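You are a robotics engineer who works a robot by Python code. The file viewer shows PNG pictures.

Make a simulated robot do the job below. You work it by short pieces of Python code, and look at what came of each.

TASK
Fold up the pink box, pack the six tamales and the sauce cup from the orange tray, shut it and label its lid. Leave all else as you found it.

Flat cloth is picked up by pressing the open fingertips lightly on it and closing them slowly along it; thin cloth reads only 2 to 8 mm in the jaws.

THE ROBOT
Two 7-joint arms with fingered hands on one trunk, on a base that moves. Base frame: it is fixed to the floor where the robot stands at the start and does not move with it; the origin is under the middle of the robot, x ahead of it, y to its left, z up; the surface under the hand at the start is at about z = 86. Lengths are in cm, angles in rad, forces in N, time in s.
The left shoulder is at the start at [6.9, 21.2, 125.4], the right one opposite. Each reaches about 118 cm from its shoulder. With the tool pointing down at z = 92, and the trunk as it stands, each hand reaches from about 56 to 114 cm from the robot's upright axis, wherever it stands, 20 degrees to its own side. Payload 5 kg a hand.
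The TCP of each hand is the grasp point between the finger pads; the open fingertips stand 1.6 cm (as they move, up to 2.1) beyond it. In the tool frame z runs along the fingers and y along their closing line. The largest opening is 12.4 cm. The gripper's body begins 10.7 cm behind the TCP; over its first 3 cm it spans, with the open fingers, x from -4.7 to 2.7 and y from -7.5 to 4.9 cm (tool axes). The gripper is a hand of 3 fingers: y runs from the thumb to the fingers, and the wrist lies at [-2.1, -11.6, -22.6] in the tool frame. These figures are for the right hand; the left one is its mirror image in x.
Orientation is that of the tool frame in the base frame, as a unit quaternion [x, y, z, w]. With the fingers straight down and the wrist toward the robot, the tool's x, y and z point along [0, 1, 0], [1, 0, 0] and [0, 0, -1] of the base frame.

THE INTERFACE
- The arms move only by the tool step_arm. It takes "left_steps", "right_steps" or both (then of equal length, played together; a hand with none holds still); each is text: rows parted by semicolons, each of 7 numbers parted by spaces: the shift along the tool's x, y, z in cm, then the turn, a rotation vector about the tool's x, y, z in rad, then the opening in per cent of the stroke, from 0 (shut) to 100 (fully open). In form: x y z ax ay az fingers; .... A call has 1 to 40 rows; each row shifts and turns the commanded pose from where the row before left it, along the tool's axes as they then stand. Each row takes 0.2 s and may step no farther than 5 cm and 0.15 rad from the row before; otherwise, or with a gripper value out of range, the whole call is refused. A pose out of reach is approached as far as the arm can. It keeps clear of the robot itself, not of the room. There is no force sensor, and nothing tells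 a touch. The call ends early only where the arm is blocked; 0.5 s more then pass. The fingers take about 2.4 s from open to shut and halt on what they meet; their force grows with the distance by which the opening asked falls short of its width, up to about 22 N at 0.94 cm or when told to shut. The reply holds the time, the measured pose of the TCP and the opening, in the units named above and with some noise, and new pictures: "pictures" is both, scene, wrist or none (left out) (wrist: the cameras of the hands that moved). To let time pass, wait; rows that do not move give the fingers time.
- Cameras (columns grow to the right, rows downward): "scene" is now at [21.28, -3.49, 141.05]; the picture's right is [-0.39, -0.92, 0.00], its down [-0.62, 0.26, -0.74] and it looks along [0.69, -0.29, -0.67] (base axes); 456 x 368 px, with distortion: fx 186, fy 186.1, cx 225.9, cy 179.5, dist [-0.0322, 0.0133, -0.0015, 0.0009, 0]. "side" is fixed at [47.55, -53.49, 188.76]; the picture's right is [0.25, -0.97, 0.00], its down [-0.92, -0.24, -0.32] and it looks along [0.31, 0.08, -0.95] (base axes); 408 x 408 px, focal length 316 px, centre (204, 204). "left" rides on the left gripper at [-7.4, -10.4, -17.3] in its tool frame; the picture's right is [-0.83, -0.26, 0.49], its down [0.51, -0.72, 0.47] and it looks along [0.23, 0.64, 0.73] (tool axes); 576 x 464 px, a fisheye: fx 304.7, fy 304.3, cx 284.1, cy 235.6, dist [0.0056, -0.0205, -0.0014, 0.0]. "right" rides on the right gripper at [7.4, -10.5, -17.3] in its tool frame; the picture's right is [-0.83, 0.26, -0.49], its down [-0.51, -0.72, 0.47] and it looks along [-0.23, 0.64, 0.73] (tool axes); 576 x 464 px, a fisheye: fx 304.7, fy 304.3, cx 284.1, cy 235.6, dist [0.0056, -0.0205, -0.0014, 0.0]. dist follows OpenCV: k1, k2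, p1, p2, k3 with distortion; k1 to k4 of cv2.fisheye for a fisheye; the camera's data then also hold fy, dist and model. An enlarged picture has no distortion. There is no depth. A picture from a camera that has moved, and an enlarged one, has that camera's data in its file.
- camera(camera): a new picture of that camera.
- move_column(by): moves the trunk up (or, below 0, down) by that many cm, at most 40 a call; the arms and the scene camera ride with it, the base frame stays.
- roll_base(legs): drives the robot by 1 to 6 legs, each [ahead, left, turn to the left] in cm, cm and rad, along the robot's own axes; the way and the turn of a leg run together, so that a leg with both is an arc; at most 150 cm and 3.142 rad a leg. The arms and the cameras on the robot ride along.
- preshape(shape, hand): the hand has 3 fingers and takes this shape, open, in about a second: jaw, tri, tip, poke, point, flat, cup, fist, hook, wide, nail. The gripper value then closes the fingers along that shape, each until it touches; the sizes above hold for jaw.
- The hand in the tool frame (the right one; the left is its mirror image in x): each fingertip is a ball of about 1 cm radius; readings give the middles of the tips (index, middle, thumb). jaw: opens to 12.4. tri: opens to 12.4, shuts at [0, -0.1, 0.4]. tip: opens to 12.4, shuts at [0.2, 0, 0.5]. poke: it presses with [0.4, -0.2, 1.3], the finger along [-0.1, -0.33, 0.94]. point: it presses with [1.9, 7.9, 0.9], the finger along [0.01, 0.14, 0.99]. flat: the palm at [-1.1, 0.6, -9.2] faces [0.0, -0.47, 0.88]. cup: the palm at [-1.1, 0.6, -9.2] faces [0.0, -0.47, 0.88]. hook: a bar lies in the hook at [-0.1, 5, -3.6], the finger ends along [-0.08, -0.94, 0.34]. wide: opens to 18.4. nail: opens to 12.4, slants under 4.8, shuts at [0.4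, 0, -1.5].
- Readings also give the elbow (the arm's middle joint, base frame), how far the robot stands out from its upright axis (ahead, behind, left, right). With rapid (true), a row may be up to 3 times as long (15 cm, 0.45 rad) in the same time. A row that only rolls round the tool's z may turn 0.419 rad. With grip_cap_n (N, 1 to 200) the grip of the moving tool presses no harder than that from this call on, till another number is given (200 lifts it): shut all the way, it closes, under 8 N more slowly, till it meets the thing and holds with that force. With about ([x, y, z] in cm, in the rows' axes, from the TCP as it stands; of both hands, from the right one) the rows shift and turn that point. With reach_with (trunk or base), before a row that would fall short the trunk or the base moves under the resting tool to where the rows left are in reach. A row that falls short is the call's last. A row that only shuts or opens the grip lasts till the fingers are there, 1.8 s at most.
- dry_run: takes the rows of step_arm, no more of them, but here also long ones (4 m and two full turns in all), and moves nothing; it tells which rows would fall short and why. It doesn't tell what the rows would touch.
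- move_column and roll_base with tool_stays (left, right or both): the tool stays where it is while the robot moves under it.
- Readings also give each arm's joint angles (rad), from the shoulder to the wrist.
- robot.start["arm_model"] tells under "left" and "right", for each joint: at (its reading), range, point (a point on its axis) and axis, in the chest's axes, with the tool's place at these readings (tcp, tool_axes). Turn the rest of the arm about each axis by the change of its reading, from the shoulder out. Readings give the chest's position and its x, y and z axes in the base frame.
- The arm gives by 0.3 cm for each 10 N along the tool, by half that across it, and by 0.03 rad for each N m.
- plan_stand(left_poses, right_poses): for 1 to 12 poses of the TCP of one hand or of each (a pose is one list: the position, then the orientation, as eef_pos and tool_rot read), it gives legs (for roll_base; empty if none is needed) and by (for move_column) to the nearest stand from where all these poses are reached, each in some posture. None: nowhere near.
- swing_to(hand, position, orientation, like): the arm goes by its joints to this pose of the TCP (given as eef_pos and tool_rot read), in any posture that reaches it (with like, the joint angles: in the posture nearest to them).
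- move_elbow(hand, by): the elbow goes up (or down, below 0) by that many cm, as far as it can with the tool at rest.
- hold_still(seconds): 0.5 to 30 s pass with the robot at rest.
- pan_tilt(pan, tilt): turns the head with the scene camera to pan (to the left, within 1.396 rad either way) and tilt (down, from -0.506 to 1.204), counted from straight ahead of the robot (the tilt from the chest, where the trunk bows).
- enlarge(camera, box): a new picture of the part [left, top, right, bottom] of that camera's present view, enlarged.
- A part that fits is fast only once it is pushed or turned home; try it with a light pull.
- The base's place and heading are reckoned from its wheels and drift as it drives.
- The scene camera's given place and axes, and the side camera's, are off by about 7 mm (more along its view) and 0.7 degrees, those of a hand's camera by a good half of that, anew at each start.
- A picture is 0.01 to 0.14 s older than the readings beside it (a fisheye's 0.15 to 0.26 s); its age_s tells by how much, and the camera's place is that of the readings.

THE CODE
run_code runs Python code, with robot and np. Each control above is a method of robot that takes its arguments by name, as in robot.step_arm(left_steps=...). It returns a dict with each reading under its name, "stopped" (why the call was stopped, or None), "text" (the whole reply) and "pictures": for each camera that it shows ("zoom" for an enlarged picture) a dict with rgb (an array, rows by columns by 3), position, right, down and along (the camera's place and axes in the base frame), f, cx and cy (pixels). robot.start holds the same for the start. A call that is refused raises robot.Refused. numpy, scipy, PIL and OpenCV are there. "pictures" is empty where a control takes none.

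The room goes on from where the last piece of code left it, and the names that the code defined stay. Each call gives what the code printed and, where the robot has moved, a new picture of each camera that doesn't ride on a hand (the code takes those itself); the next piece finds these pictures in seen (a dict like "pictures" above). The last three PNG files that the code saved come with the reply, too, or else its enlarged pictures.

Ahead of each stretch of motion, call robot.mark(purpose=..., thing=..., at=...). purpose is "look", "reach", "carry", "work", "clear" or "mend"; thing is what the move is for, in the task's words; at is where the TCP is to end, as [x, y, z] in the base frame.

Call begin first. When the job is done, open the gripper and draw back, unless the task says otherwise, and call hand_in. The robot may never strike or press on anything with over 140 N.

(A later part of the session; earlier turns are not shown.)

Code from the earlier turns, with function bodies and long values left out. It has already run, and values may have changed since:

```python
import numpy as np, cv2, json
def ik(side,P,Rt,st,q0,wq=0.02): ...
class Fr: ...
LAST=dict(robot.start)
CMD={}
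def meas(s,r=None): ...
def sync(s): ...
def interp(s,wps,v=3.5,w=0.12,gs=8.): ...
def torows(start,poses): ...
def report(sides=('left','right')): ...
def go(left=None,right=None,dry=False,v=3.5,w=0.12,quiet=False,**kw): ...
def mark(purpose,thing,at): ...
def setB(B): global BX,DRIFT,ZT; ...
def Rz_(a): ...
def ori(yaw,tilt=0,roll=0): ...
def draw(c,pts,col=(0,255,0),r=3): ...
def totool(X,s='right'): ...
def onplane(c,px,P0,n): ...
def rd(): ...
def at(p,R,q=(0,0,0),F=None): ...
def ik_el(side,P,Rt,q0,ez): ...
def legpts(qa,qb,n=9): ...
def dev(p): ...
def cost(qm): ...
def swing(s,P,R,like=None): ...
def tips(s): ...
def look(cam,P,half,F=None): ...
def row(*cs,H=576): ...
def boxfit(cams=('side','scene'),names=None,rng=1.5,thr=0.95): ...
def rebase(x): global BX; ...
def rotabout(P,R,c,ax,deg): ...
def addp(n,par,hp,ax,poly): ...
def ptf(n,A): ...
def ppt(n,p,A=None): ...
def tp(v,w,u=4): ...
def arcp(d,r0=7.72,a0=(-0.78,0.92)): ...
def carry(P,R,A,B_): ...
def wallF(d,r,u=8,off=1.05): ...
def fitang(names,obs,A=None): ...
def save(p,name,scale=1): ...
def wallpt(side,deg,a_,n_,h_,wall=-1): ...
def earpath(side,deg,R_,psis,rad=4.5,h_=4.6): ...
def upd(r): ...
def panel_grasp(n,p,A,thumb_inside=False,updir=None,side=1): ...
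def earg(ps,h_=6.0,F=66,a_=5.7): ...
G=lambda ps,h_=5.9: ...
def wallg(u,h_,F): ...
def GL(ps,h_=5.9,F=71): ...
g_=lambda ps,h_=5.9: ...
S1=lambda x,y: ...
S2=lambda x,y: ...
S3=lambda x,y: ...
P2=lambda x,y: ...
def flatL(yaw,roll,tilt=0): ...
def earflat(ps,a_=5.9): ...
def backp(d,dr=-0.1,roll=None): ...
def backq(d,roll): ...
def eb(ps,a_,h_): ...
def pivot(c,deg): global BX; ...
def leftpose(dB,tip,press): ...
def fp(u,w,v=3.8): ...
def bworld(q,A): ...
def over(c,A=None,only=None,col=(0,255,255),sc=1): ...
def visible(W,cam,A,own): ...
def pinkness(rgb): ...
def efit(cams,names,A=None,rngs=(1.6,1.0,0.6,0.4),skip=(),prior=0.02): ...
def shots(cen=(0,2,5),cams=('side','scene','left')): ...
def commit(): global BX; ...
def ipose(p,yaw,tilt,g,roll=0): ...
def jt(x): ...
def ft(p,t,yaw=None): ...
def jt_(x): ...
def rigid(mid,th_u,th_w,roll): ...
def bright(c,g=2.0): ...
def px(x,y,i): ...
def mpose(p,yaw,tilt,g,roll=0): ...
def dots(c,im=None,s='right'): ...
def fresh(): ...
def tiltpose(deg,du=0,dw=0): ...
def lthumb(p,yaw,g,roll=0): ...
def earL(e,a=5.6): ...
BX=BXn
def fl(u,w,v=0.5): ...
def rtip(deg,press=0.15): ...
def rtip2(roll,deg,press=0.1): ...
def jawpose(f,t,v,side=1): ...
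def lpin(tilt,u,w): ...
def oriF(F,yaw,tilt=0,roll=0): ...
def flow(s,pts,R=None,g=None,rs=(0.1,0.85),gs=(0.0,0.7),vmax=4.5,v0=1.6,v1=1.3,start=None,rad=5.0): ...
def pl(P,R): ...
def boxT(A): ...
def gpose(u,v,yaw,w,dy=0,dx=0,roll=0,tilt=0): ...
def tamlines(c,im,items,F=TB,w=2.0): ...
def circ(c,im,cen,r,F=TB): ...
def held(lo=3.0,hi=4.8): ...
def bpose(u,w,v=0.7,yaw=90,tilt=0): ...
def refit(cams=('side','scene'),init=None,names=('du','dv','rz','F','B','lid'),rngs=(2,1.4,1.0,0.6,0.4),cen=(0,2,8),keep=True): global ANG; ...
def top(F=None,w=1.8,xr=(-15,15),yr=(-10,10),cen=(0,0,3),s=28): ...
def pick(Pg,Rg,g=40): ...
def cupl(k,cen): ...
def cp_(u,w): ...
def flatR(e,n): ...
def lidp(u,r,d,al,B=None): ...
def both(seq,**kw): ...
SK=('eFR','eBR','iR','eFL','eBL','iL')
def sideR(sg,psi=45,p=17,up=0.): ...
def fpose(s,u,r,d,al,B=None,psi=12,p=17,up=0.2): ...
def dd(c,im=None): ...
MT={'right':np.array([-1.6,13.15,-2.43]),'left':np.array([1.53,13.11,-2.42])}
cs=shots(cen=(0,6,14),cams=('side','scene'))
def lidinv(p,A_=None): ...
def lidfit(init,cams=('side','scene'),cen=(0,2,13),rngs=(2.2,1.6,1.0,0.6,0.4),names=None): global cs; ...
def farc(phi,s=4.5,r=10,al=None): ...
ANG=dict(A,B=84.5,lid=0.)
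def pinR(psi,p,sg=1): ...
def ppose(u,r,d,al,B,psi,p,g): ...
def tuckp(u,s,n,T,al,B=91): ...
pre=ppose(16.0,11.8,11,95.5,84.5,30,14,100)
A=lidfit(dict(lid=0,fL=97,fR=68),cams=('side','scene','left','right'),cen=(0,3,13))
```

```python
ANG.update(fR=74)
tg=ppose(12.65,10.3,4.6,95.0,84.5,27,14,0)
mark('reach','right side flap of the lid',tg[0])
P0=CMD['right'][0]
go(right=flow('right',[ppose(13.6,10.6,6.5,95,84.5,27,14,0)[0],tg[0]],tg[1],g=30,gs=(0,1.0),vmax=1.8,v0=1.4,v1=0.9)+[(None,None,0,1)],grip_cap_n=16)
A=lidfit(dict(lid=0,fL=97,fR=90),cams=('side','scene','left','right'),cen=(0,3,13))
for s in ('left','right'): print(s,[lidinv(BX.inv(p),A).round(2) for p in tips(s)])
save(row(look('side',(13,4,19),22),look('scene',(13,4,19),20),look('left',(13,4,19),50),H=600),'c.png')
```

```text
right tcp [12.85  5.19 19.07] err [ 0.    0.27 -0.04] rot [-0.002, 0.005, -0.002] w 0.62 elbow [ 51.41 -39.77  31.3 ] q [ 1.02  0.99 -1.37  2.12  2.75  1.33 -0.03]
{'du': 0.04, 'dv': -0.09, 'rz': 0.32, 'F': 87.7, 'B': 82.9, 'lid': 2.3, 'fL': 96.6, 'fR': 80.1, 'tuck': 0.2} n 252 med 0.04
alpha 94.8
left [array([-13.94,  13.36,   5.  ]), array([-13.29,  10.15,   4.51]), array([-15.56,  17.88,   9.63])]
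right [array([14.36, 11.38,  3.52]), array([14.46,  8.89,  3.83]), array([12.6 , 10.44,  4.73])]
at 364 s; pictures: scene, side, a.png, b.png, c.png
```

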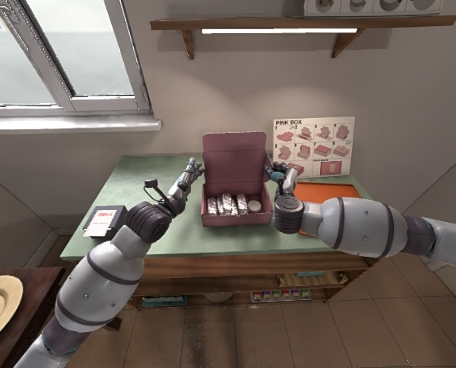

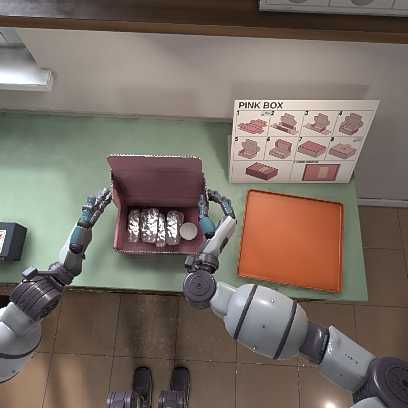

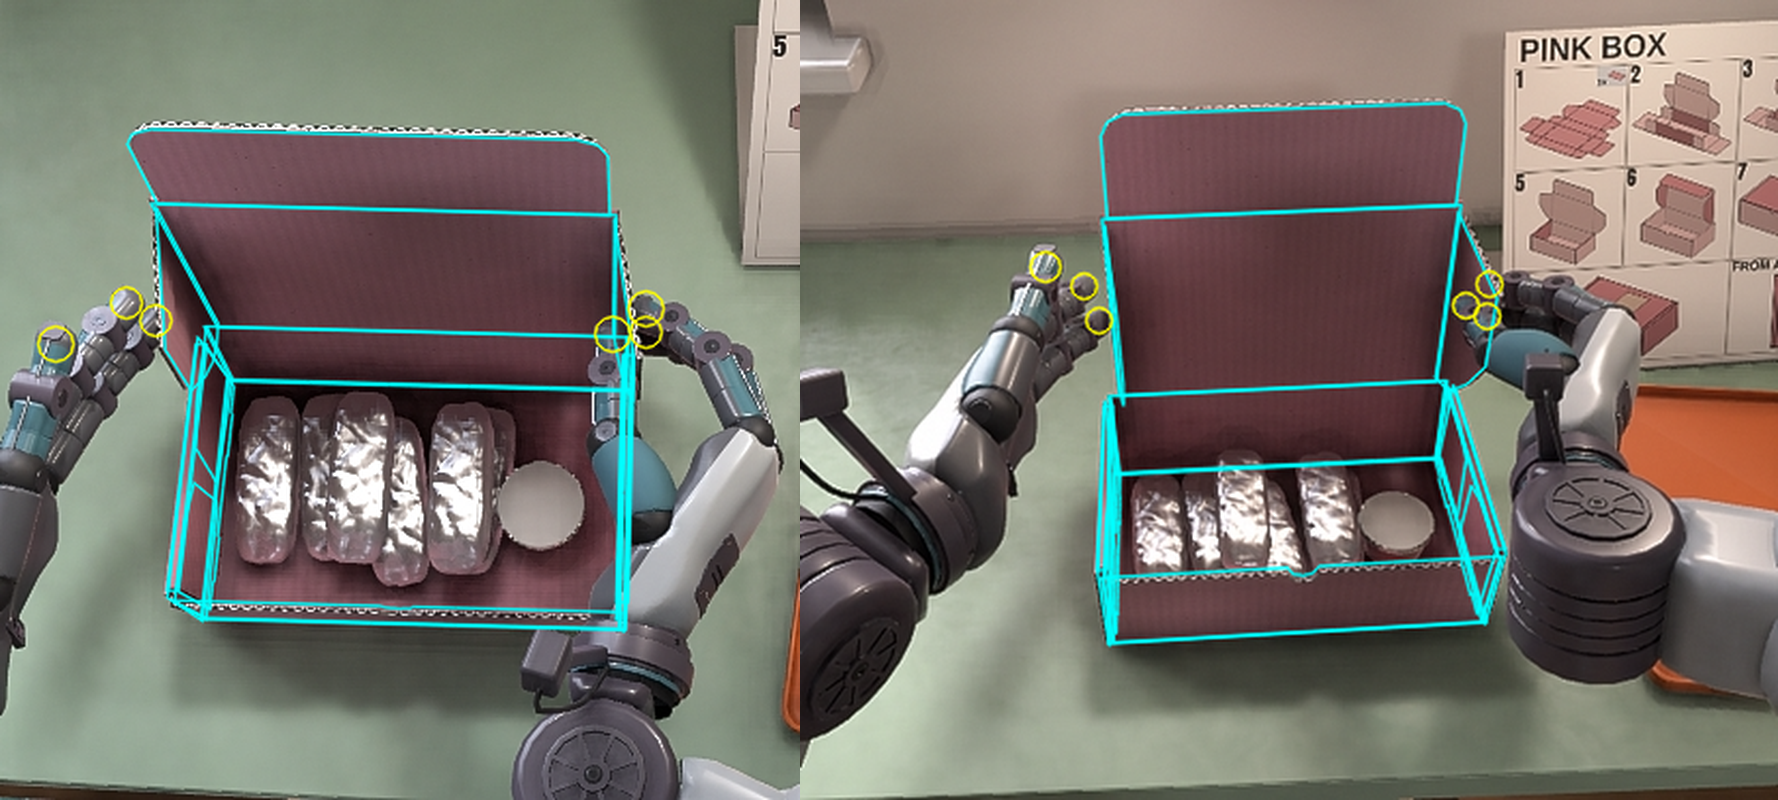

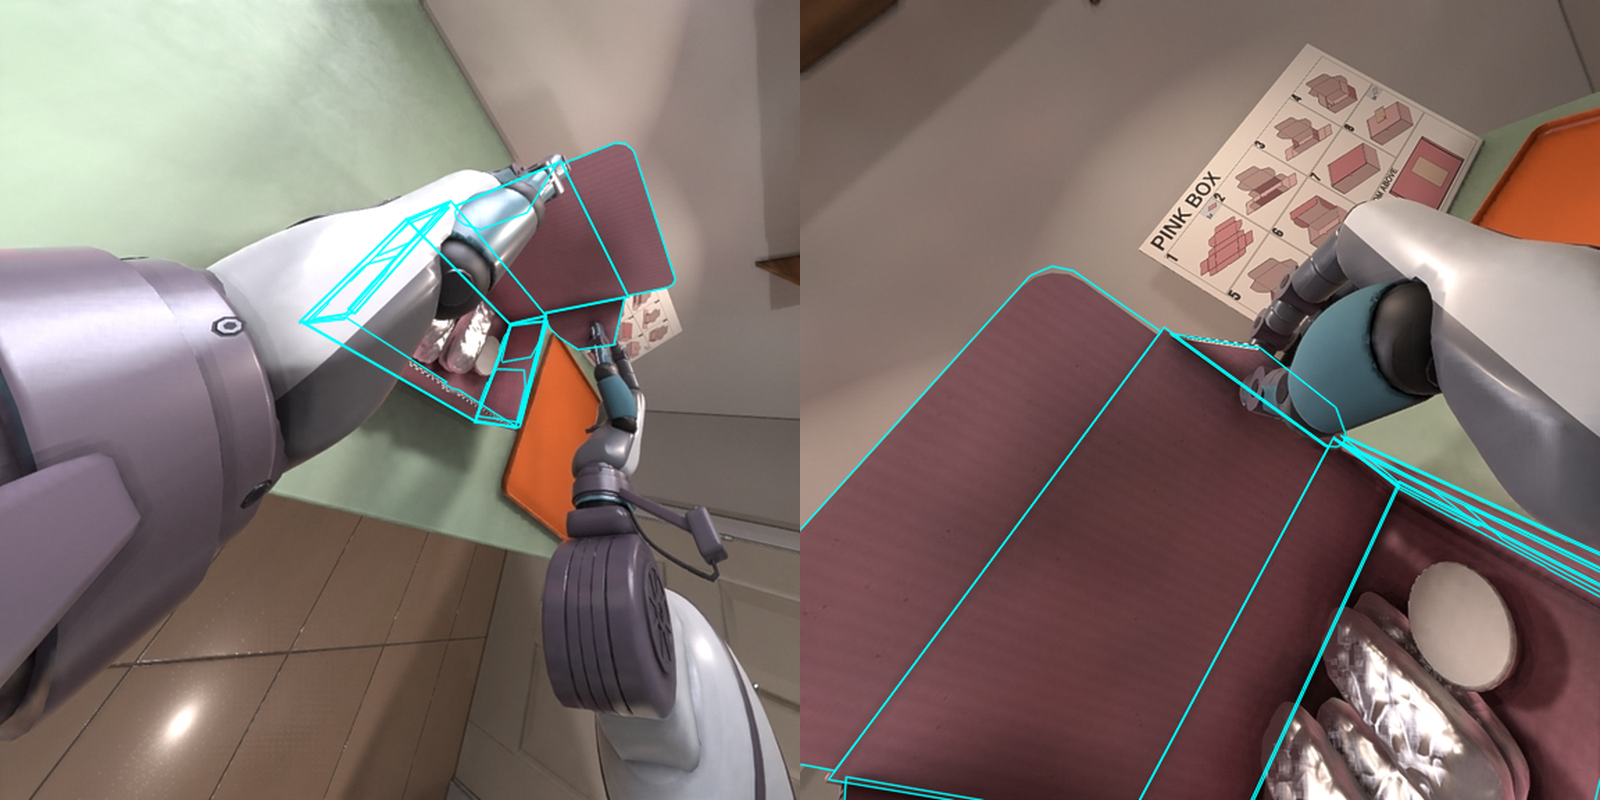

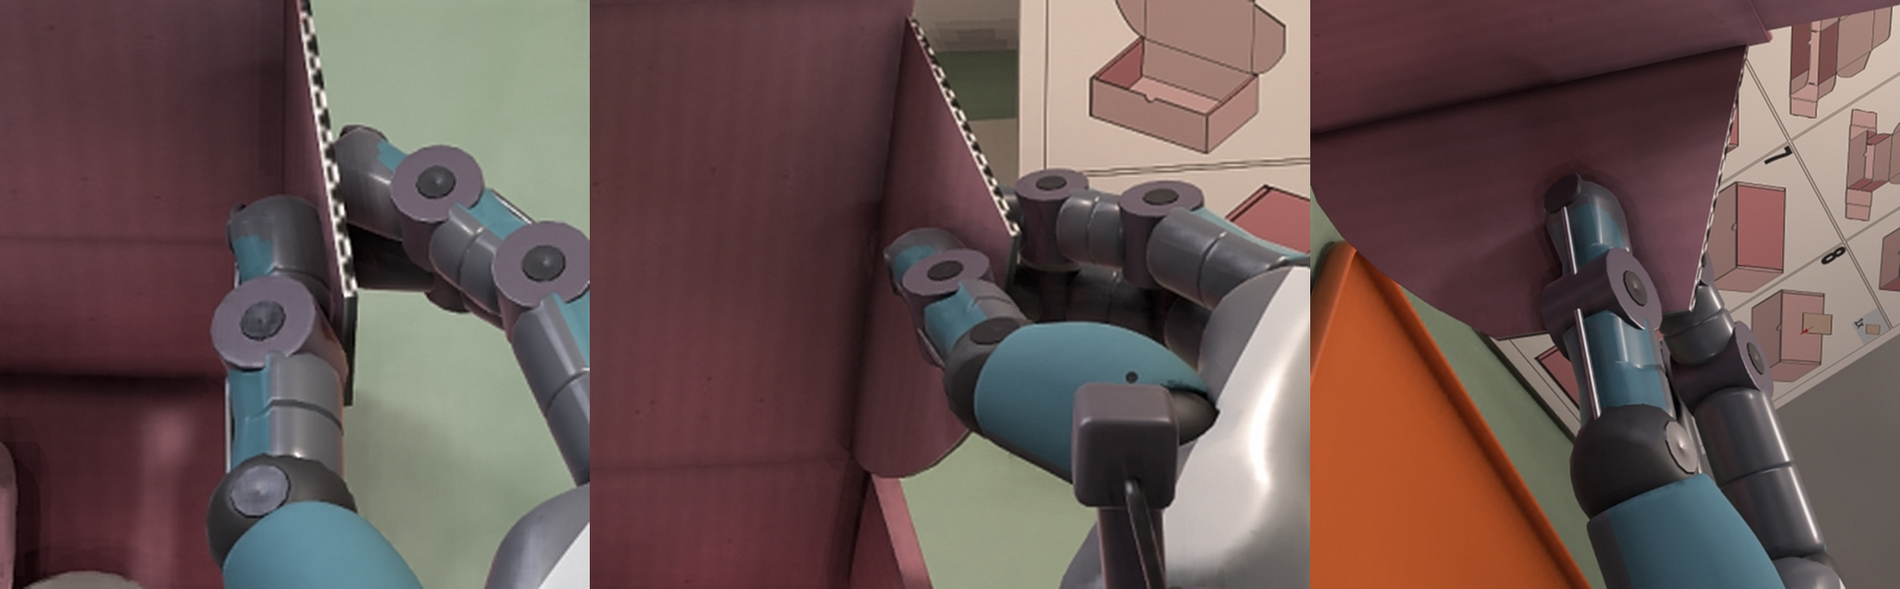

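```python
ft=np.array(LAST['right_fingertips']);QP=(ft[2]+ft[:2].mean(0))/2;print(QP,lidinv(BX.inv(meas('right')[0]+meas('right')[1]@QP)),lidinv(BX.inv(CMD['right'][0]+CMD['right'][1]@QP)))
def pp2(u,al,B,psi,p,r=10.25,d=4.15):
    R=pinR(psi,p);return at(lidp(u,r,d,al,B),R,QP),R,0,1
St=[(13.0,94.5,85,24.5,13),(12.55,93,86.5,22,12),(12.4,90,88.5,21,11),(12.4,86,90,20.5,10),(12.4,81.5,90.5,20,9),(12.4,77,90.5,20,8),(12.4,72.5,90.5,20,7),(12.4,68,90.5,20,6)]
Rr=[pp2(*a) for a in St];L=[(*fpose('left',13.15,10.1,4.35,a[1],a[2]),1) for a in St]
go(left=L,right=Rr,dry=True)
mark('work','lid of the pink box',Rr[-1][0])
go(left=L,right=Rr)
A=lidfit(dict(B=90,lid=22,fL=97,fR=93),cams=('side','scene','left','right'),cen=(0,2,13))
for s in ('left','right'): print(s,[lidinv(BX.inv(p),A).round(2) for p in tips(s)])
```

```text
[-0.08  0.9   0.27] [13.54 10.23  4.18] [13.54 10.25  4.45]
8 rows: every row is in reach
left fingertips at the last pose, as now bent (base frame): [[65.5, -22.2, 105.7], [65.9, -22.7, 102.4], [61.1, -21.4, 110.7]]
right fingertips at the last pose, as now bent (base frame): [[72.5, -48.2, 103.3], [72.3, -48.3, 100.8], [71.2, -46.7, 102.5]]
left tcp [ -7.19 -10.43  22.28] err [ 0.17 -0.22  0.19] rot [-0.005, 0.005, 0.001] w 0.01 elbow [-51.02 -60.63   8.32] q [ 0.22  0.53 -0.46  2.28  0.43 -0.63  1.97]
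right tcp [11.64 -0.18 16.69] err [-0.01 -0.07  0.25] rot [0.005, 0.004, -0.008] w 0.63 elbow [ 48.76 -40.72  26.27] q [ 0.9   0.91 -1.41  2.13  2.5   1.57  0.1 ]
{'du': -0.48, 'dv': -0.77, 'rz': 0.0, 'F': 86.8, 'B': 86.2, 'lid': 22.0, 'fL': 103.8, 'fR': 88.7, 'tuck': 1.6} n 233 med 0.05
alpha 71.8
left [array([-13.18,  13.2 ,   4.15]), array([-12.46,  10.07,   5.2 ]), array([-14.83,  19.17,   6.64])]
right [array([13.56, 10.94,  3.9 ]), array([13.74,  8.74,  4.86]), array([11.9 , 10.35,  5.03])]
at 366 s; pictures: scene, side, a.png, b.png
```

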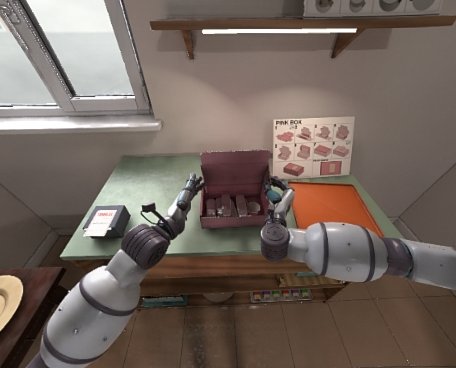

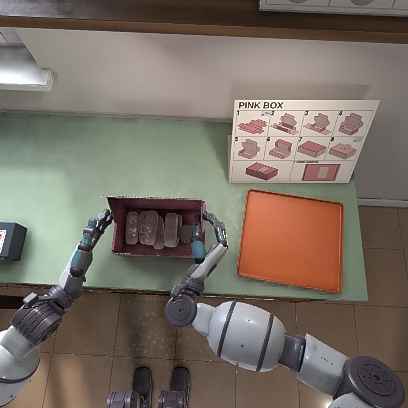

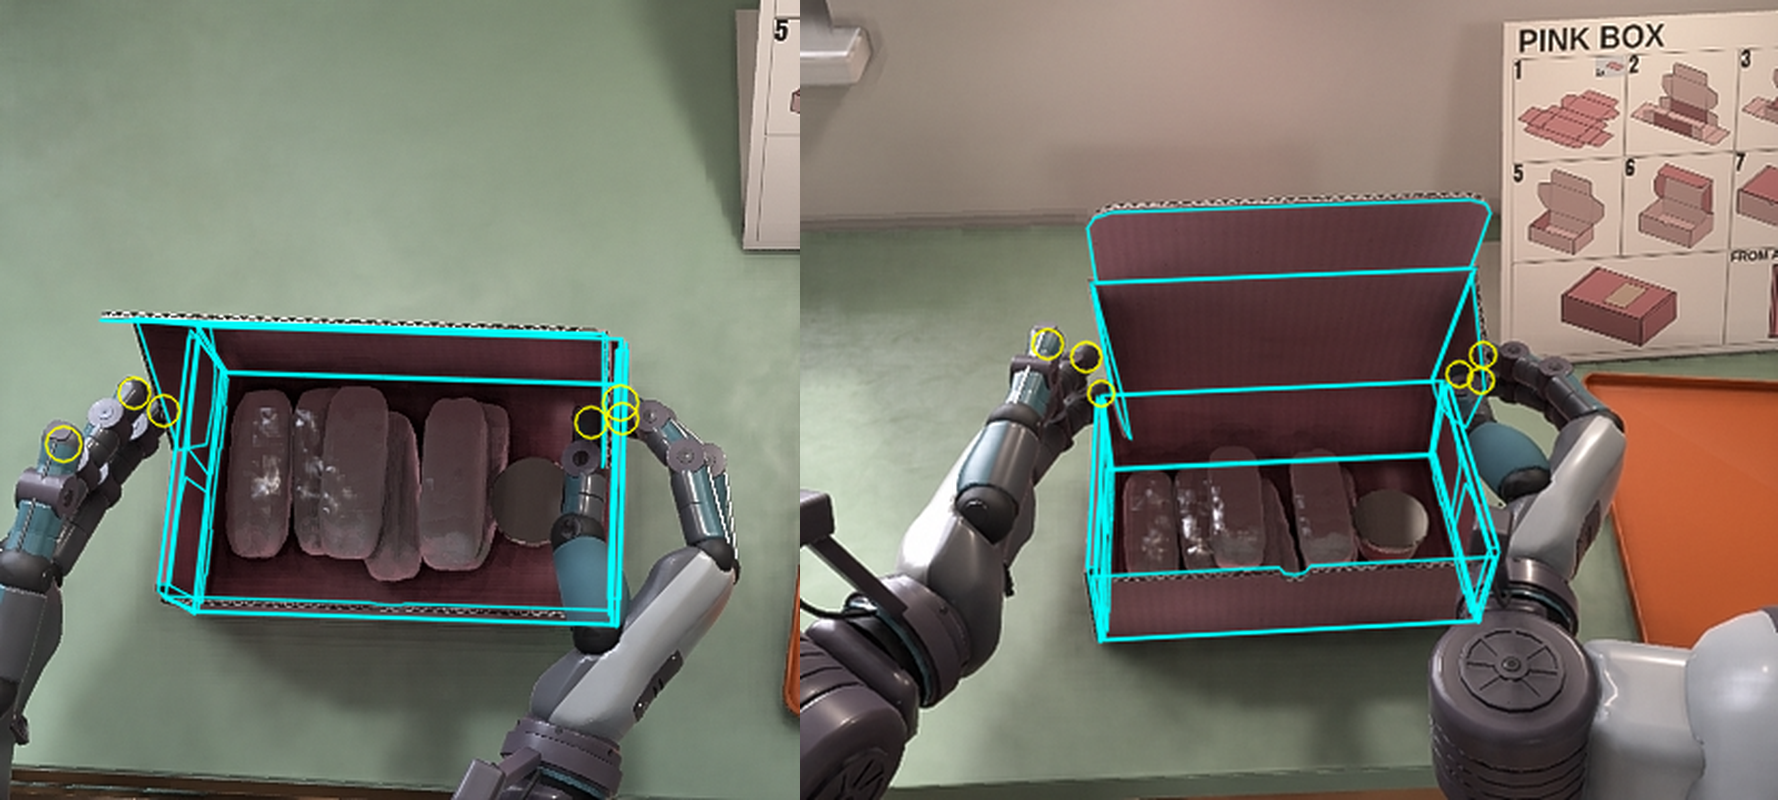

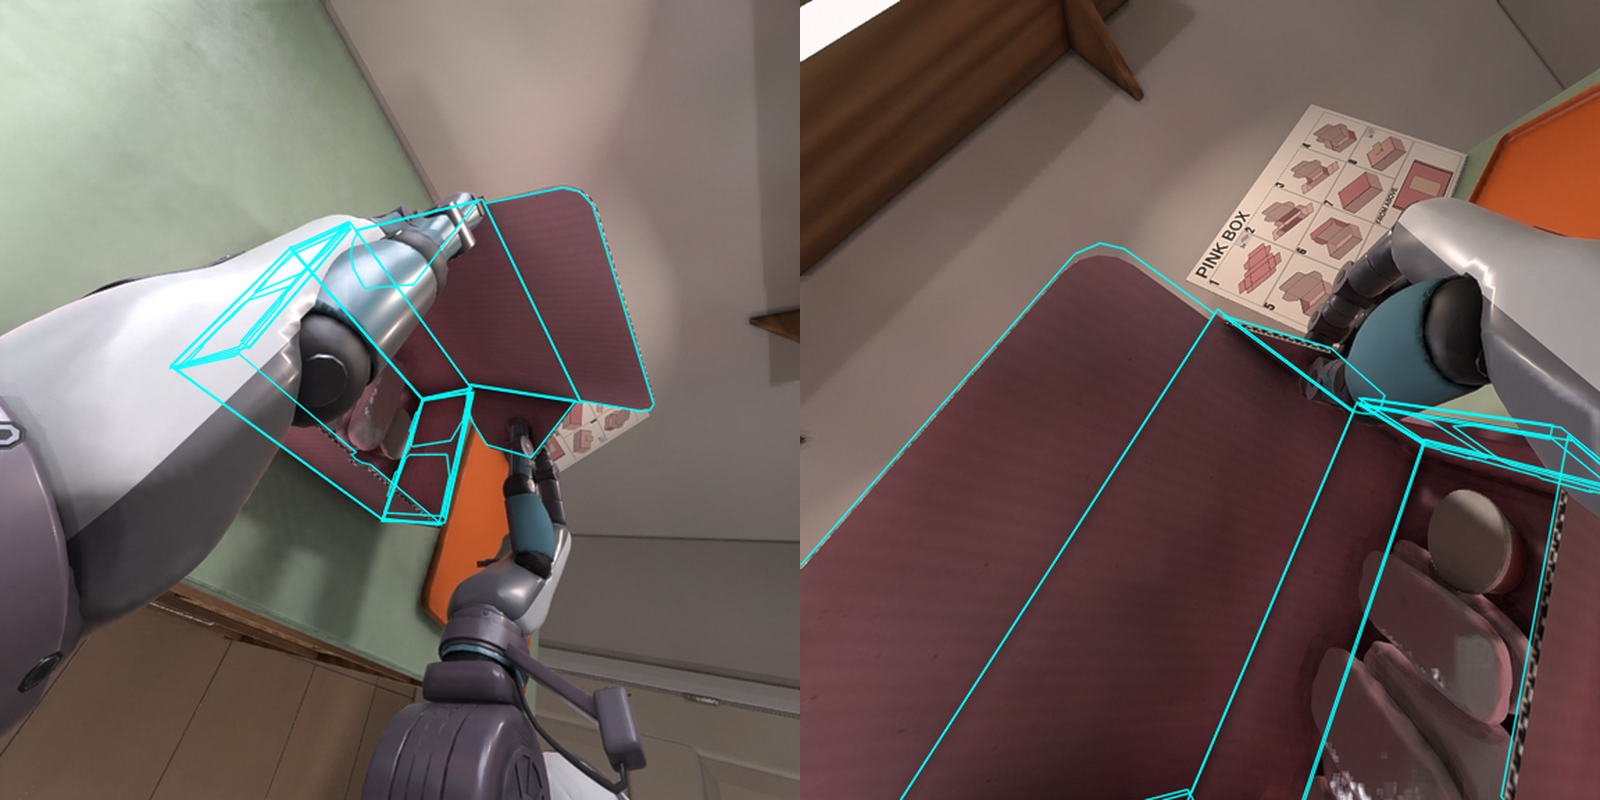

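```python
ANG=dict(A);commit()
print(lidinv(BX.inv(meas('right')[0]+meas('right')[1]@QP)),lidinv(BX.inv(CMD['right'][0]+CMD['right'][1]@QP)),lidinv(BX.inv(CMD['left'][0]+CMD['left'][1]@MT['left'])))
save(row(bright(look('scene',(13,6,9),14),1.8),bright(look('left',(13,6,9),30),1.8),bright(look('right',(13,6,9),40),1.8),H=620),'c.png')
save(row(bright(look('scene',(-13,6,9),14),1.8),bright(look('right',(-13,6,9),40),1.8),bright(look('side',(13,6,9),14),1.8),H=620),'d.png')
```

```text
[12.87 10.18  4.66] [12.88  9.92  4.66] [-12.67   9.76   4.85]
at 366 s; pictures: c.png, d.png
```

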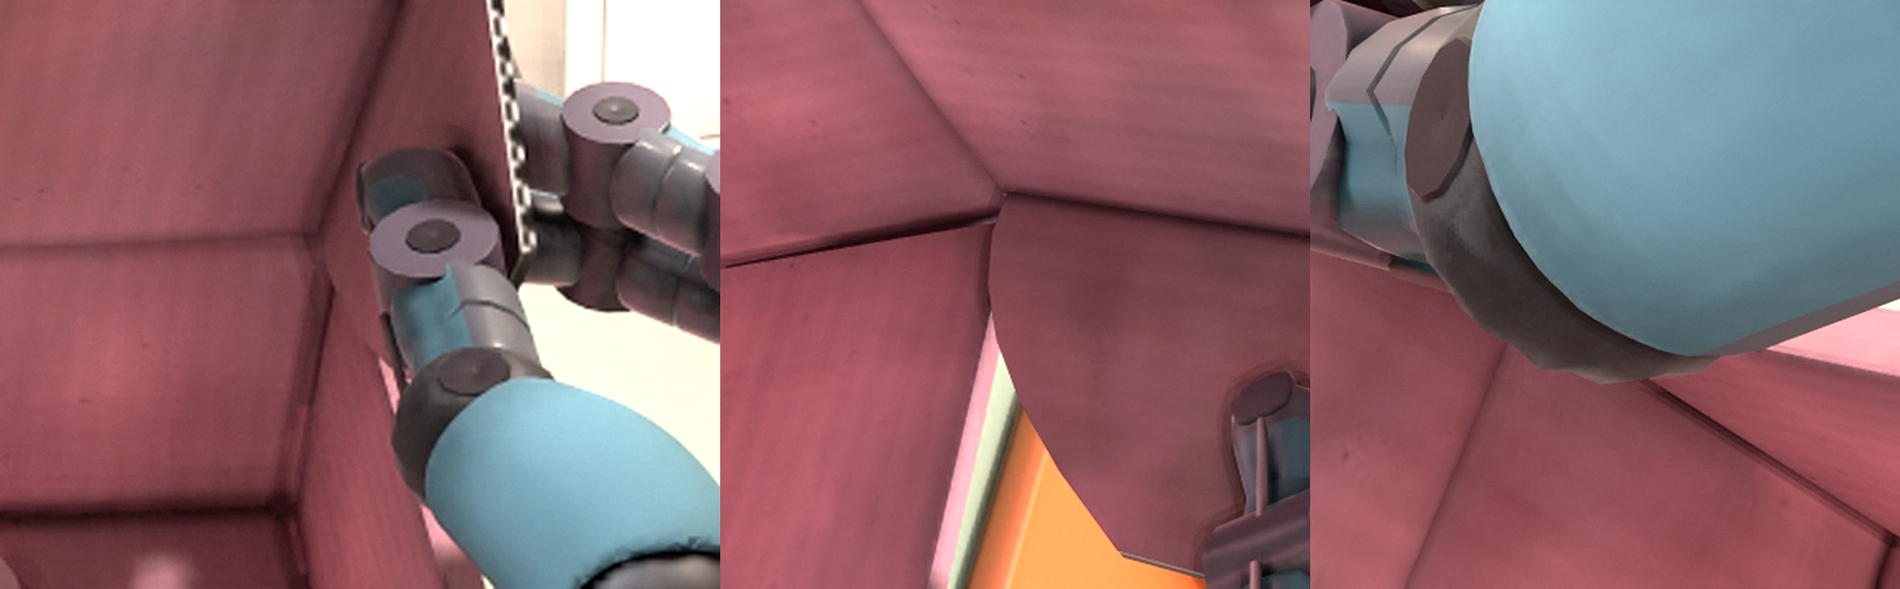

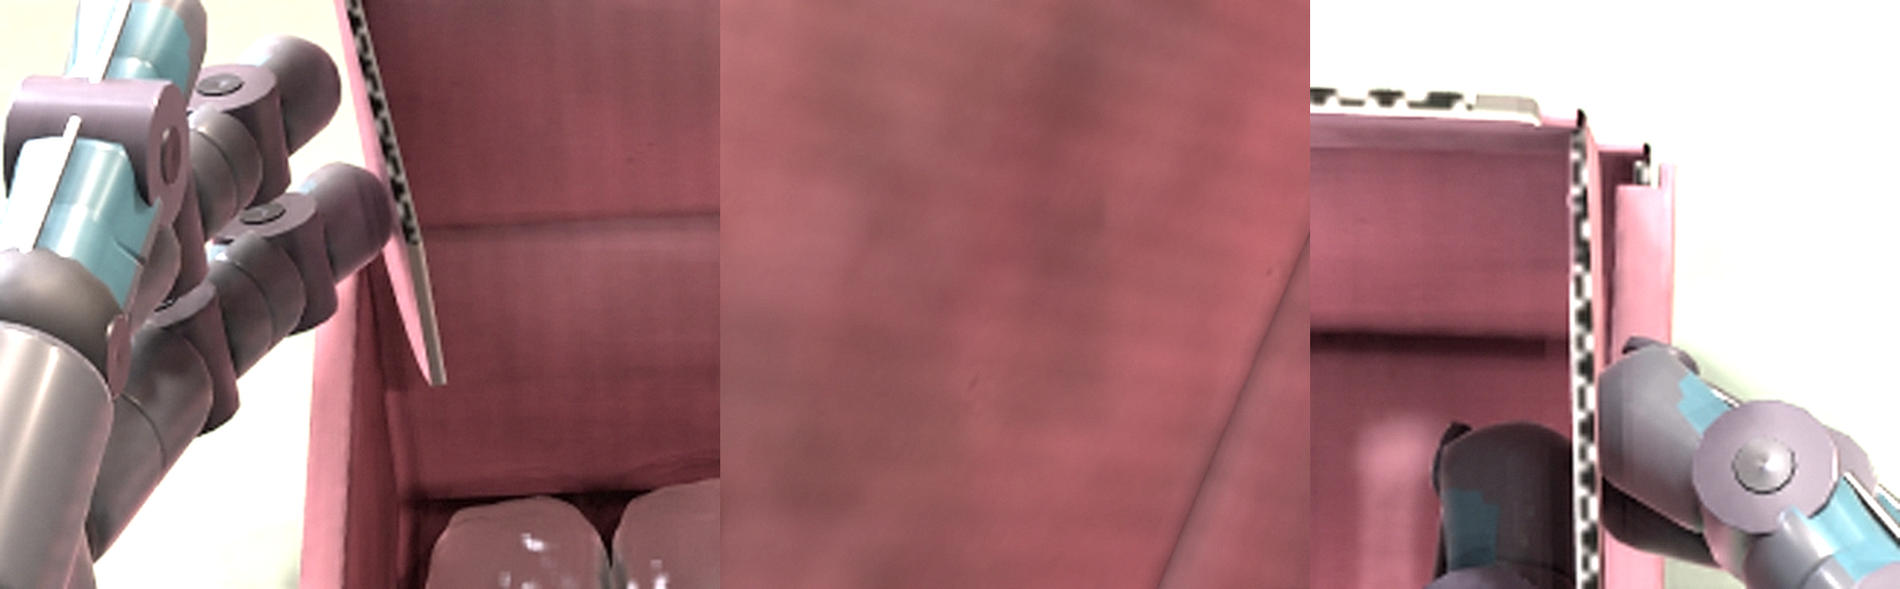

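```python
def tkpose(u,T,al,B,psi,p,s0=5.3,up=0.2):
    R=sideR(-1,psi,p,up)
    e=BX.R.T@R@np.array([0,np.cos(np.radians(28+21)),np.sin(np.radians(28+21))])   # finger direction
    ev=e[1:]/np.linalg.norm(e[1:]);nv=np.array([-ev[1],ev[0]])
    c=tuckp(u,s0,1.13,T,al,B);tip=tuckp(u,7.7,0,T,al,B)
    gap=(c[1:]-tip[1:])@nv-1.13
    if gap<0 and (c[1:]-tip[1:])@ev>0: c[1:]+=-gap*nv
    return at(c,R,MT['left']),R,100
for psi,p in ((35,12),(45,12),(55,15)):
    q=np.array(LAST['left_joint angles'])
    for T,al in ((0,56),(30,56),(60,56),(92,56),(105,35),(105,22)):
        P,R,_=tkpose(4,T,al,87,psi,p);q,e=ik('left',P,R,LAST,q);print(psi,p,T,al,BX.inv(P+R@MT['left']).round(1),q.round(2),round(e,2),'wrist',BX.inv(P+R@np.array([2.1,-11.6,-22.6])).round(0))
P,R=meas('right');print('right cam',BX.inv(P+R@np.array([7.4,-10.5,-17.3])),'wrist',BX.inv(P+R@np.array([-2.1,-11.6,-22.6])))
```

```text
35 12 0 56 [ 4.  -1.9 28.5] [ 0.48  0.4  -0.55  2.29  0.88 -0.79  1.65] 0.0 wrist [-19. -24.  33.]
35 12 30 56 [ 4.  -4.4 25.5] [ 0.38  0.41 -0.56  2.31  0.86 -0.75  1.59] 0.0 wrist [-19. -26.  30.]
35 12 60 56 [ 4.  -5.6 22.3] [ 0.32  0.43 -0.57  2.3   0.87 -0.69  1.53] 0.0 wrist [-19. -28.  27.]
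35 12 92 56 [ 4.  -5.2 19.3] [ 0.3   0.45 -0.59  2.25  0.91 -0.62  1.46] 0.0 wrist [-19. -27.  24.]
35 12 105 35 [ 4.  -7.3 12.9] [ 0.23  0.49 -0.65  2.19  0.96 -0.48  1.33] 0.0 wrist [-19. -29.  18.]
35 12 105 22 [ 4.  -7.9  9.2] [ 0.23  0.53 -0.71  2.13  1.02 -0.38  1.25] 0.0 wrist [-19. -30.  14.]
45 12 0 56 [ 4.  -1.8 28.2] [ 0.61  0.57 -0.63  2.2   1.29 -0.68  1.43] 0.0 wrist [-22. -19.  33.]
45 12 30 56 [ 4.  -4.4 25.2] [ 0.52  0.59 -0.64  2.23  1.27 -0.64  1.38] 0.0 wrist [-22. -22.  30.]
45 12 60 56 [ 4.  -5.6 22.3] [ 0.47  0.6  -0.66  2.22  1.28 -0.6   1.32] 0.0 wrist [-22. -23.  27.]
45 12 92 56 [ 4.  -5.2 19.3] [ 0.45  0.61 -0.68  2.18  1.34 -0.56  1.22] 0.0 wrist [-22. -23.  24.]
45 12 105 35 [ 4.  -7.3 12.9] [ 0.33  0.58 -0.67  2.12  1.43 -0.53  0.99] 0.0 wrist [-22. -25.  18.]
45 12 105 22 [ 4.  -7.9  9.2] [ 0.25  0.53 -0.62  2.07  1.5  -0.57  0.84] 0.0 wrist [-22. -26.  14.]
55 15 0 56 [ 4.  -1.8 27.3] [ 0.65  0.55 -0.57  2.09  1.59 -0.87  1.18] 0.0 wrist [-25. -14.  34.]
55 15 30 56 [ 4.  -4.5 24.9] [ 0.58  0.57 -0.58  2.14  1.58 -0.83  1.16] 0.0 wrist [-25. -17.  31.]
55 15 60 56 [ 4.  -5.6 22.3] [ 0.52  0.57 -0.57  2.14  1.58 -0.83  1.1 ] 0.0 wrist [-25. -18.  29.]
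55 15 92 56 [ 4.  -5.2 19.3] [ 0.48  0.55 -0.56  2.09  1.59 -0.84  1.02] 0.0 wrist [-25. -18.  26.]
55 15 105 35 [ 4.  -7.3 12.9] [ 0.36  0.52 -0.55  2.05  1.61 -0.84  0.86] 0.0 wrist [-25. -20.  19.]
55 15 105 22 [ 4.  -7.9  9.2] [ 0.31  0.49 -0.53  2.    1.62 -0.85  0.77] 0.0 wrist [-25. -21.  16.]
right cam [  7.76 -18.46  25.78] wrist [  8.78 -24.68  16.84]
at 366 s; pictures: none, as the robot has not moved
```

```python
def flowq(s,q,pts,R=None,start=None,**kw):
    P0,R0,g0=start or CMD[s]
    return [(at(P,Rr_,q),Rr_,g,1) for P,Rr_,g,_ in flow(s,pts,R,start=(P0+R0@q,R0,g0),**kw)]
St=[(12.8,68,86.5,20,5.5),(12.75,64,87,20,5),(12.75,60,87,20,4.5),(12.75,57.5,87,20,4),(12.75,56,87,20,4)]
Rr=[pp2(*a,r=10.05,d=4.65) for a in St]
L=[(*fpose('left',u_,9.9,4.8,a[1],a[2]),1) for a,u_ in zip(St[:3],(12.85,13.05,13.3))]
Rt=sideR(-1,45,12,0.2)
L+=flowq('left',MT['left'],[BX.p(x) for x in [(-16.3,-2.0,17.5),(-16.3,-1.8,31.5),(2.5,-1.5,31.3),(4,-1.6,29.6)]],Rt,start=L[-1][:3],rs=(0.1,0.7),vmax=4.0,v0=1.0,v1=1.0,rad=3.5)
print(np.array([BX.inv(P+R@MT['left']) for P,R,_,_ in L]).round(1))
go(left=L,right=Rr,dry=True)
mark('work','lid and its front tuck',L[-1][0])
go(left=L,right=Rr)
A=lidfit(dict(B=87,lid=36,fL=89,fR=89),cams=('side','scene','left','right'),cen=(0,0,15))
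for s in ('left','right'): print(s,[lidinv(BX.inv(p),A).round(2) for p in tips(s)])
```

```text
[[-12.8   0.5  15.7]
 [-13.1  -0.   15.2]
 [-13.3  -0.5  14.5]
 [ 63.5 -21.5 101.7]
 [ 62.4 -20.3 103.5]
 [ 62.1 -19.8 107. ]
 [ 62.2 -19.8 111. ]
 [ 62.2 -19.9 115. ]
 [ 62.9 -22.5 117.5]
 [ 63.9 -26.3 117.5]
 [ 64.9 -30.2 117.5]
 [ 65.8 -33.8 117.5]
 [ 66.5 -36.7 117.4]
 [ 66.9 -38.6 116.7]
 [ 67.1 -39.5 115.7]]
15 rows: left hand would fall short: row 4, 5, 6, 7, 8, 9, 10, 11, 12, 13, 14, 15 (row 4: joint 2, 7 at its end (1 is at the shoulder); short by 37.7 cm and 0.0 rad; no clear posture reaches the last pose from here; it does with the base 0.0 cm ahead and -30.0 to the left; with reach_with the robot looks for a place from which the rows are in reach)
left fingertips at the last pose, as now bent (base frame): [[44.5, -108.8, 205.3], [44.6, -109.6, 202.0], [40.8, -105.6, 209.8]]
right fingertips at the last pose, as now bent (base frame): [[70.4, -48.4, 101.1], [70.3, -48.6, 98.7], [69.1, -47.0, 100.2]]
Traceback (most recent call last):
  File "code185", line 13, in <module>
    go(left=L,right=Rr)
    ~~^^^^^^^^^^^^^^^^^
  File "code10", line 45, in go
    r=upd(robot.step_arm(**{s+'_steps':torows(CMD[s],ps[s][i:i+40]) for s in ps},**kw))
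          ~~~~~~~~~~~~~~^^^^^^^^^^^^^^^^^^^^^^^^^^^^^^^^^^^^^^^^^^^^^^^^^^^^^^^^^^^^^^
Refused: row 4 steps farther than a row can; nothing moved
at 366 s; pictures: scene, side
```

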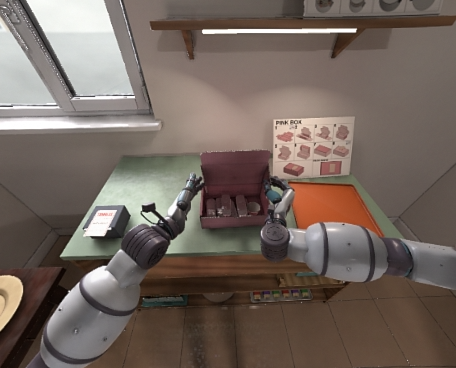

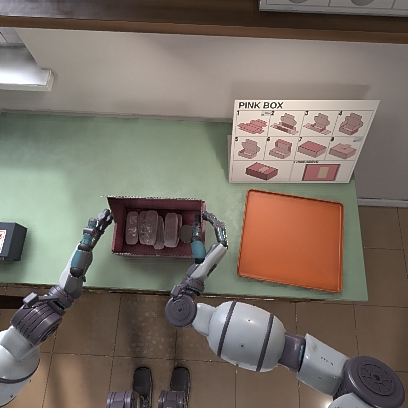

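```python
def flowq(s,q,pts,R=None,start=None,**kw):
    P0,R0,g0=start or CMD[s]
    return [(P-Rr_@q,Rr_,g,1) for P,Rr_,g,_ in flow(s,pts,R,start=(P0+R0@q,R0,g0),**kw)]
def safe(**kw):
    r=go(dry=True,**{k:v for k,v in kw.items() if k in('left','right')});assert 'every row is in reach' in r['text'];return go(**kw)
L=L[:3]
L+=flowq('left',MT['left'],[BX.p(x) for x in [(-16.3,-2.0,17.5),(-16.3,-1.8,32),(2.5,-1.5,31.3),(4,-1.6,29.6)]],Rt,start=L[-1][:3],rs=(0.1,0.7),vmax=3.8,v0=1.0,v1=1.0,rad=3.5)
tp=np.array([BX.inv(P+R@MT['left']) for P,R,_,_ in L]);print(tp.round(1));assert abs(tp).max()<35
safe(left=L,right=Rr)
A=lidfit(dict(B=87,lid=36,fL=89,fR=89),cams=('side','scene','left','right'),cen=(0,0,15))
for s in ('left','right'): print(s,[lidinv(BX.inv(p),A).round(2) for p in tips(s)])
```

```text
[[-12.8   0.5  15.7]
 [-13.1  -0.   15.2]
 [-13.3  -0.5  14.5]
 [-14.3  -1.   15.5]
 [-15.7  -1.7  17.2]
 [-16.3  -2.   20.4]
 [-16.3  -1.9  24. ]
 [-16.3  -1.9  27.6]
 [-15.5  -1.8  31. ]
 [-12.1  -1.7  31.8]
 [ -8.4  -1.7  31.7]
 [ -4.8  -1.6  31.6]
 [ -1.4  -1.6  31.4]
 [  1.3  -1.5  31.2]
 [  3.2  -1.5  30.6]
 [  4.   -1.6  29.6]]
16 rows: every row is in reach
left fingertips at the last pose, as now bent (base frame): [[66.8, -38.7, 119.2], [67.0, -39.6, 115.8], [63.2, -35.5, 123.7]]
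right fingertips at the last pose, as now bent (base frame): [[70.4, -48.4, 101.1], [70.3, -48.6, 98.7], [69.1, -47.0, 100.2]]
left tcp [  2.83 -14.07  34.94] err [ 0.06 -0.16  0.15] rot [0.0, -0.002, 0.002] w 0.01 elbow [-57.47 -41.7   20.01] q [ 0.78  0.7  -0.82  2.21  1.27 -0.51  1.57]
right tcp [12.04 -1.64 14.36] err [ 0.05 -0.25  0.16] rot [0.002, 0.002, -0.0] w 0.62 elbow [ 49.46 -40.95  25.31] q [ 0.86  0.91 -1.45  2.12  2.42  1.58  0.17]
{'du': -0.19, 'dv': 0.59, 'rz': 0.21, 'F': 82.4, 'B': 92.3, 'lid': 31.1, 'fL': 86.3, 'fR': 87.7, 'tuck': -1.7} n 206 med 0.08
alpha 56.6
left [array([ 3.38, 26.19, -5.06]), array([ 4.23, 23.46, -3.28]), array([-0.66, 31.66, -5.07])]
right [array([13.69, 10.6 ,  3.89]), array([13.84,  8.81,  5.26]), array([11.94, 10.49,  4.88])]
at 370 s; pictures: scene, side, a.png, b.png
```

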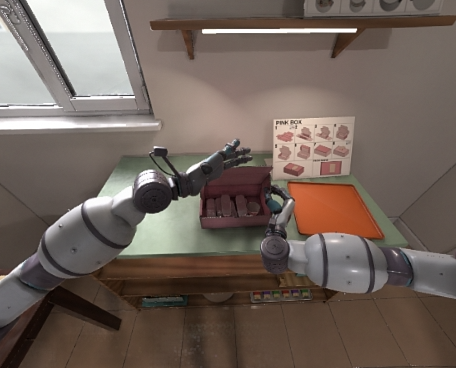

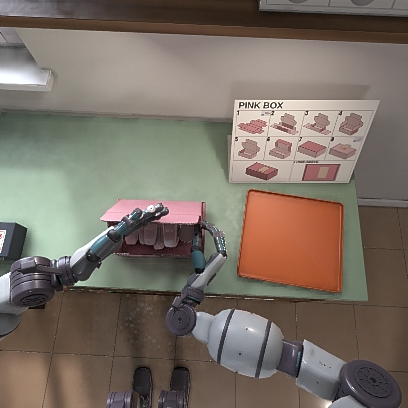

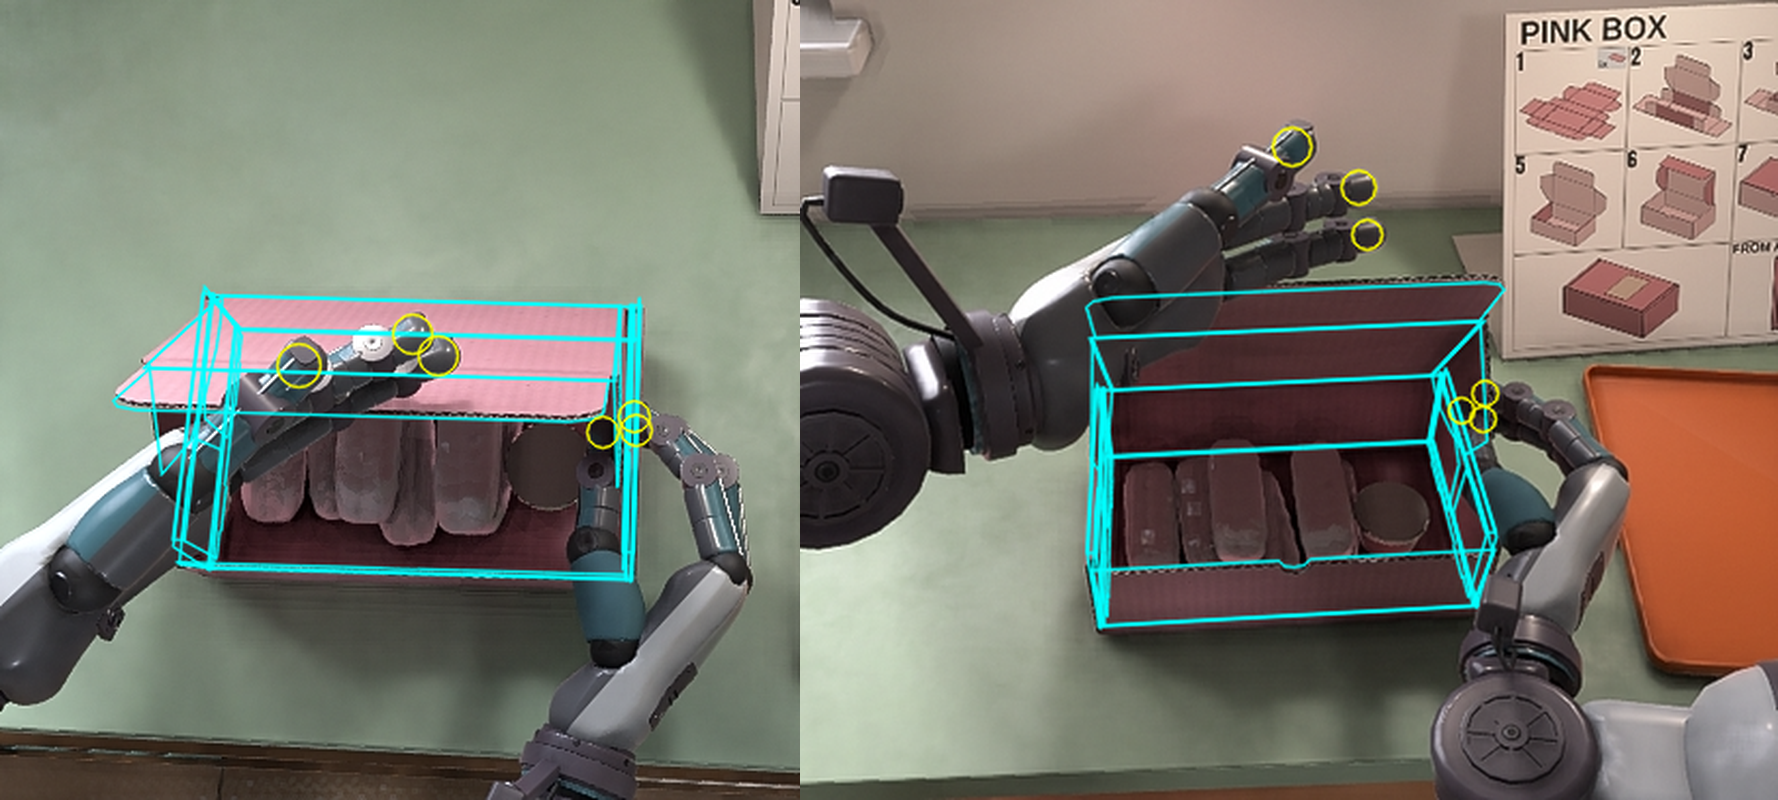

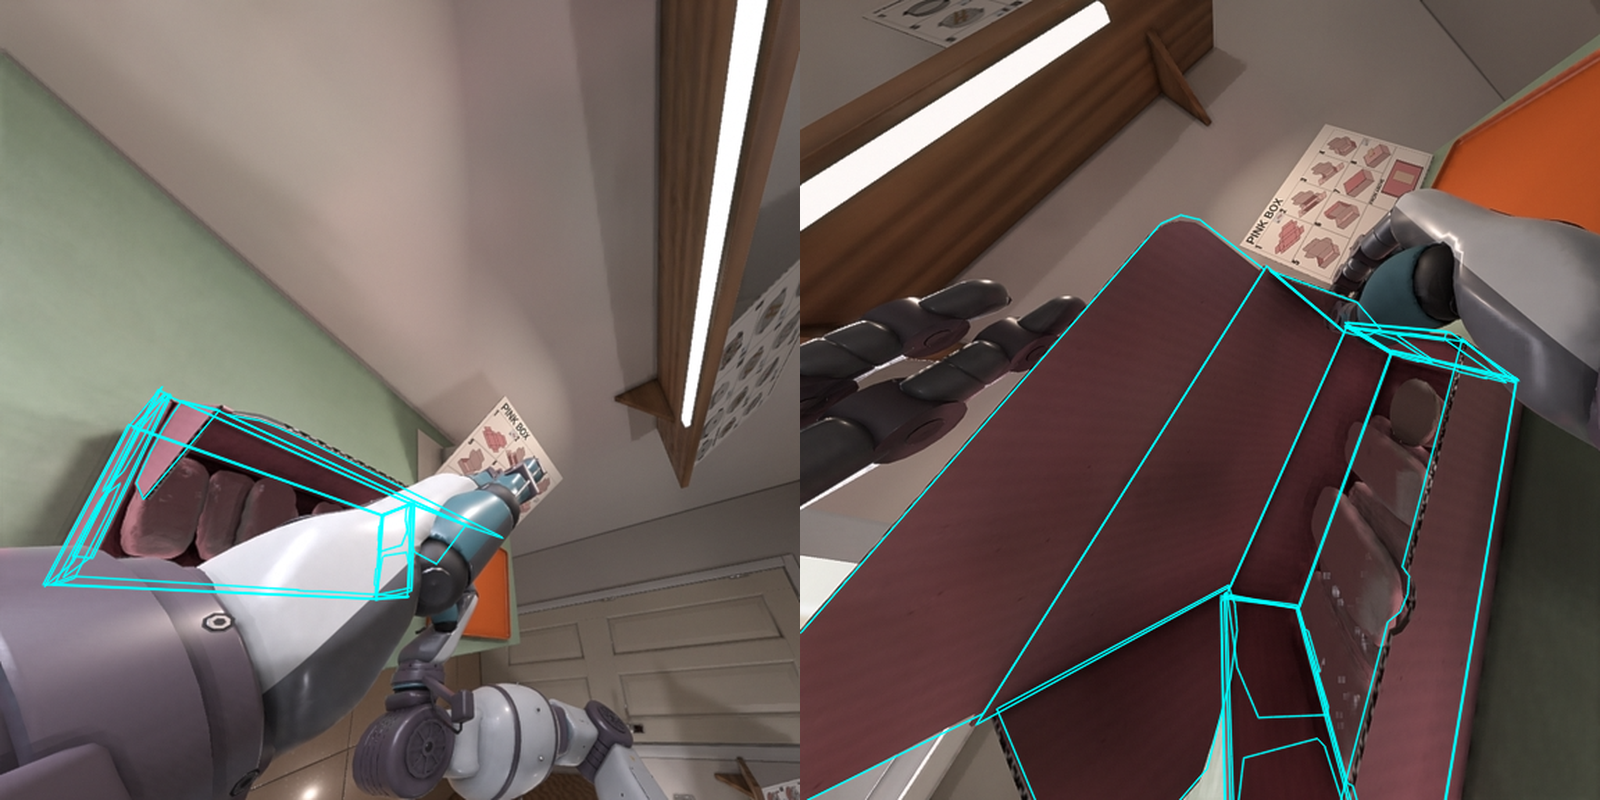

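```python
A=efit(cs[:2]+cs[3:],['du','dv','rz','B','lid','tuck','fL','fR'],dict(ANG,B=87,lid=36,fL=88,fR=88,F=87),skip=SK,rngs=(0.8,0.6,0.4),prior=0.05);print(180-A['B']-A['lid'])
L=[(*tkpose(u_,T,57,87,45,12),1) for u_,T in ((5.3,-3),(6.3,6),(6.8,15),(7,26),(7,38),(7,50),(7,62))]
print(np.array([BX.inv(P+R@MT['left']) for P,R,_,_ in L]).round(1))
mark('work','front tuck of the lid',L[-1][0])
safe(left=L);report(['right'])
A=lidfit(dict(B=87,lid=37,fL=88,fR=88,tuck=58),cams=('side','scene','right'),cen=(0,0,15),names=['du','dv','rz','B','lid','tuck','fL','fR'],rngs=(1.4,1.0,0.6,0.4))
for s in ('left','right'): print(s,[lidinv(BX.inv(p),A).round(2) for p in tips(s)])
```

```text
{'du': -0.3, 'dv': -0.07, 'rz': 0.1, 'B': 87.2, 'lid': 36.2, 'tuck': -2.7, 'fL': 89.2, 'fR': 88.3} n 179 med 0.09
56.56810614933839
[[ 5.3 -1.1 28.7]
 [ 6.3 -2.  28. ]
 [ 6.8 -2.9 27.1]
 [ 7.  -3.8 26. ]
 [ 7.  -4.7 24.6]
 [ 7.  -5.2 23.5]
 [ 7.  -5.4 22.4]]
7 rows: every row is in reach
left fingertips at the last pose, as now bent (base frame): [[63.8, -42.5, 111.9], [64.1, -43.3, 108.7], [60.1, -39.2, 116.6]]
left tcp [  5.56 -17.49  27.93] err [-0.21  0.22  0.37] rot [0.021, 0.001, 0.01] w 0.01 elbow [-55.5  -45.7   15.79] q [ 0.64  0.66 -0.87  2.22  1.11 -0.44  1.53]
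right tcp [12.12 -1.56 14.05] err [ 0.12 -0.16 -0.15] rot [-0.001, 0.004, 0.002] w 0.62 elbow [ 49.37 -40.74  24.99] q [ 0.85  0.91 -1.45  2.12  2.42  1.58  0.17]
{'du': -0.2, 'dv': -0.15, 'rz': 1.85, 'B': 88.1, 'lid': 36.2, 'tuck': 54.4, 'fL': 87.6, 'fR': 93.0} n 134 med 0.07
alpha 55.7
left [array([ 6.  , 22.36,  1.04]), array([ 7.39, 20.22,  3.24]), array([ 2.04, 27.83,  1.11])]
right [array([13.63, 10.31,  3.78]), array([13.82,  8.58,  5.16]), array([11.99, 10.13,  4.85])]
at 372 s; pictures: scene, side, a.png, b.png
```

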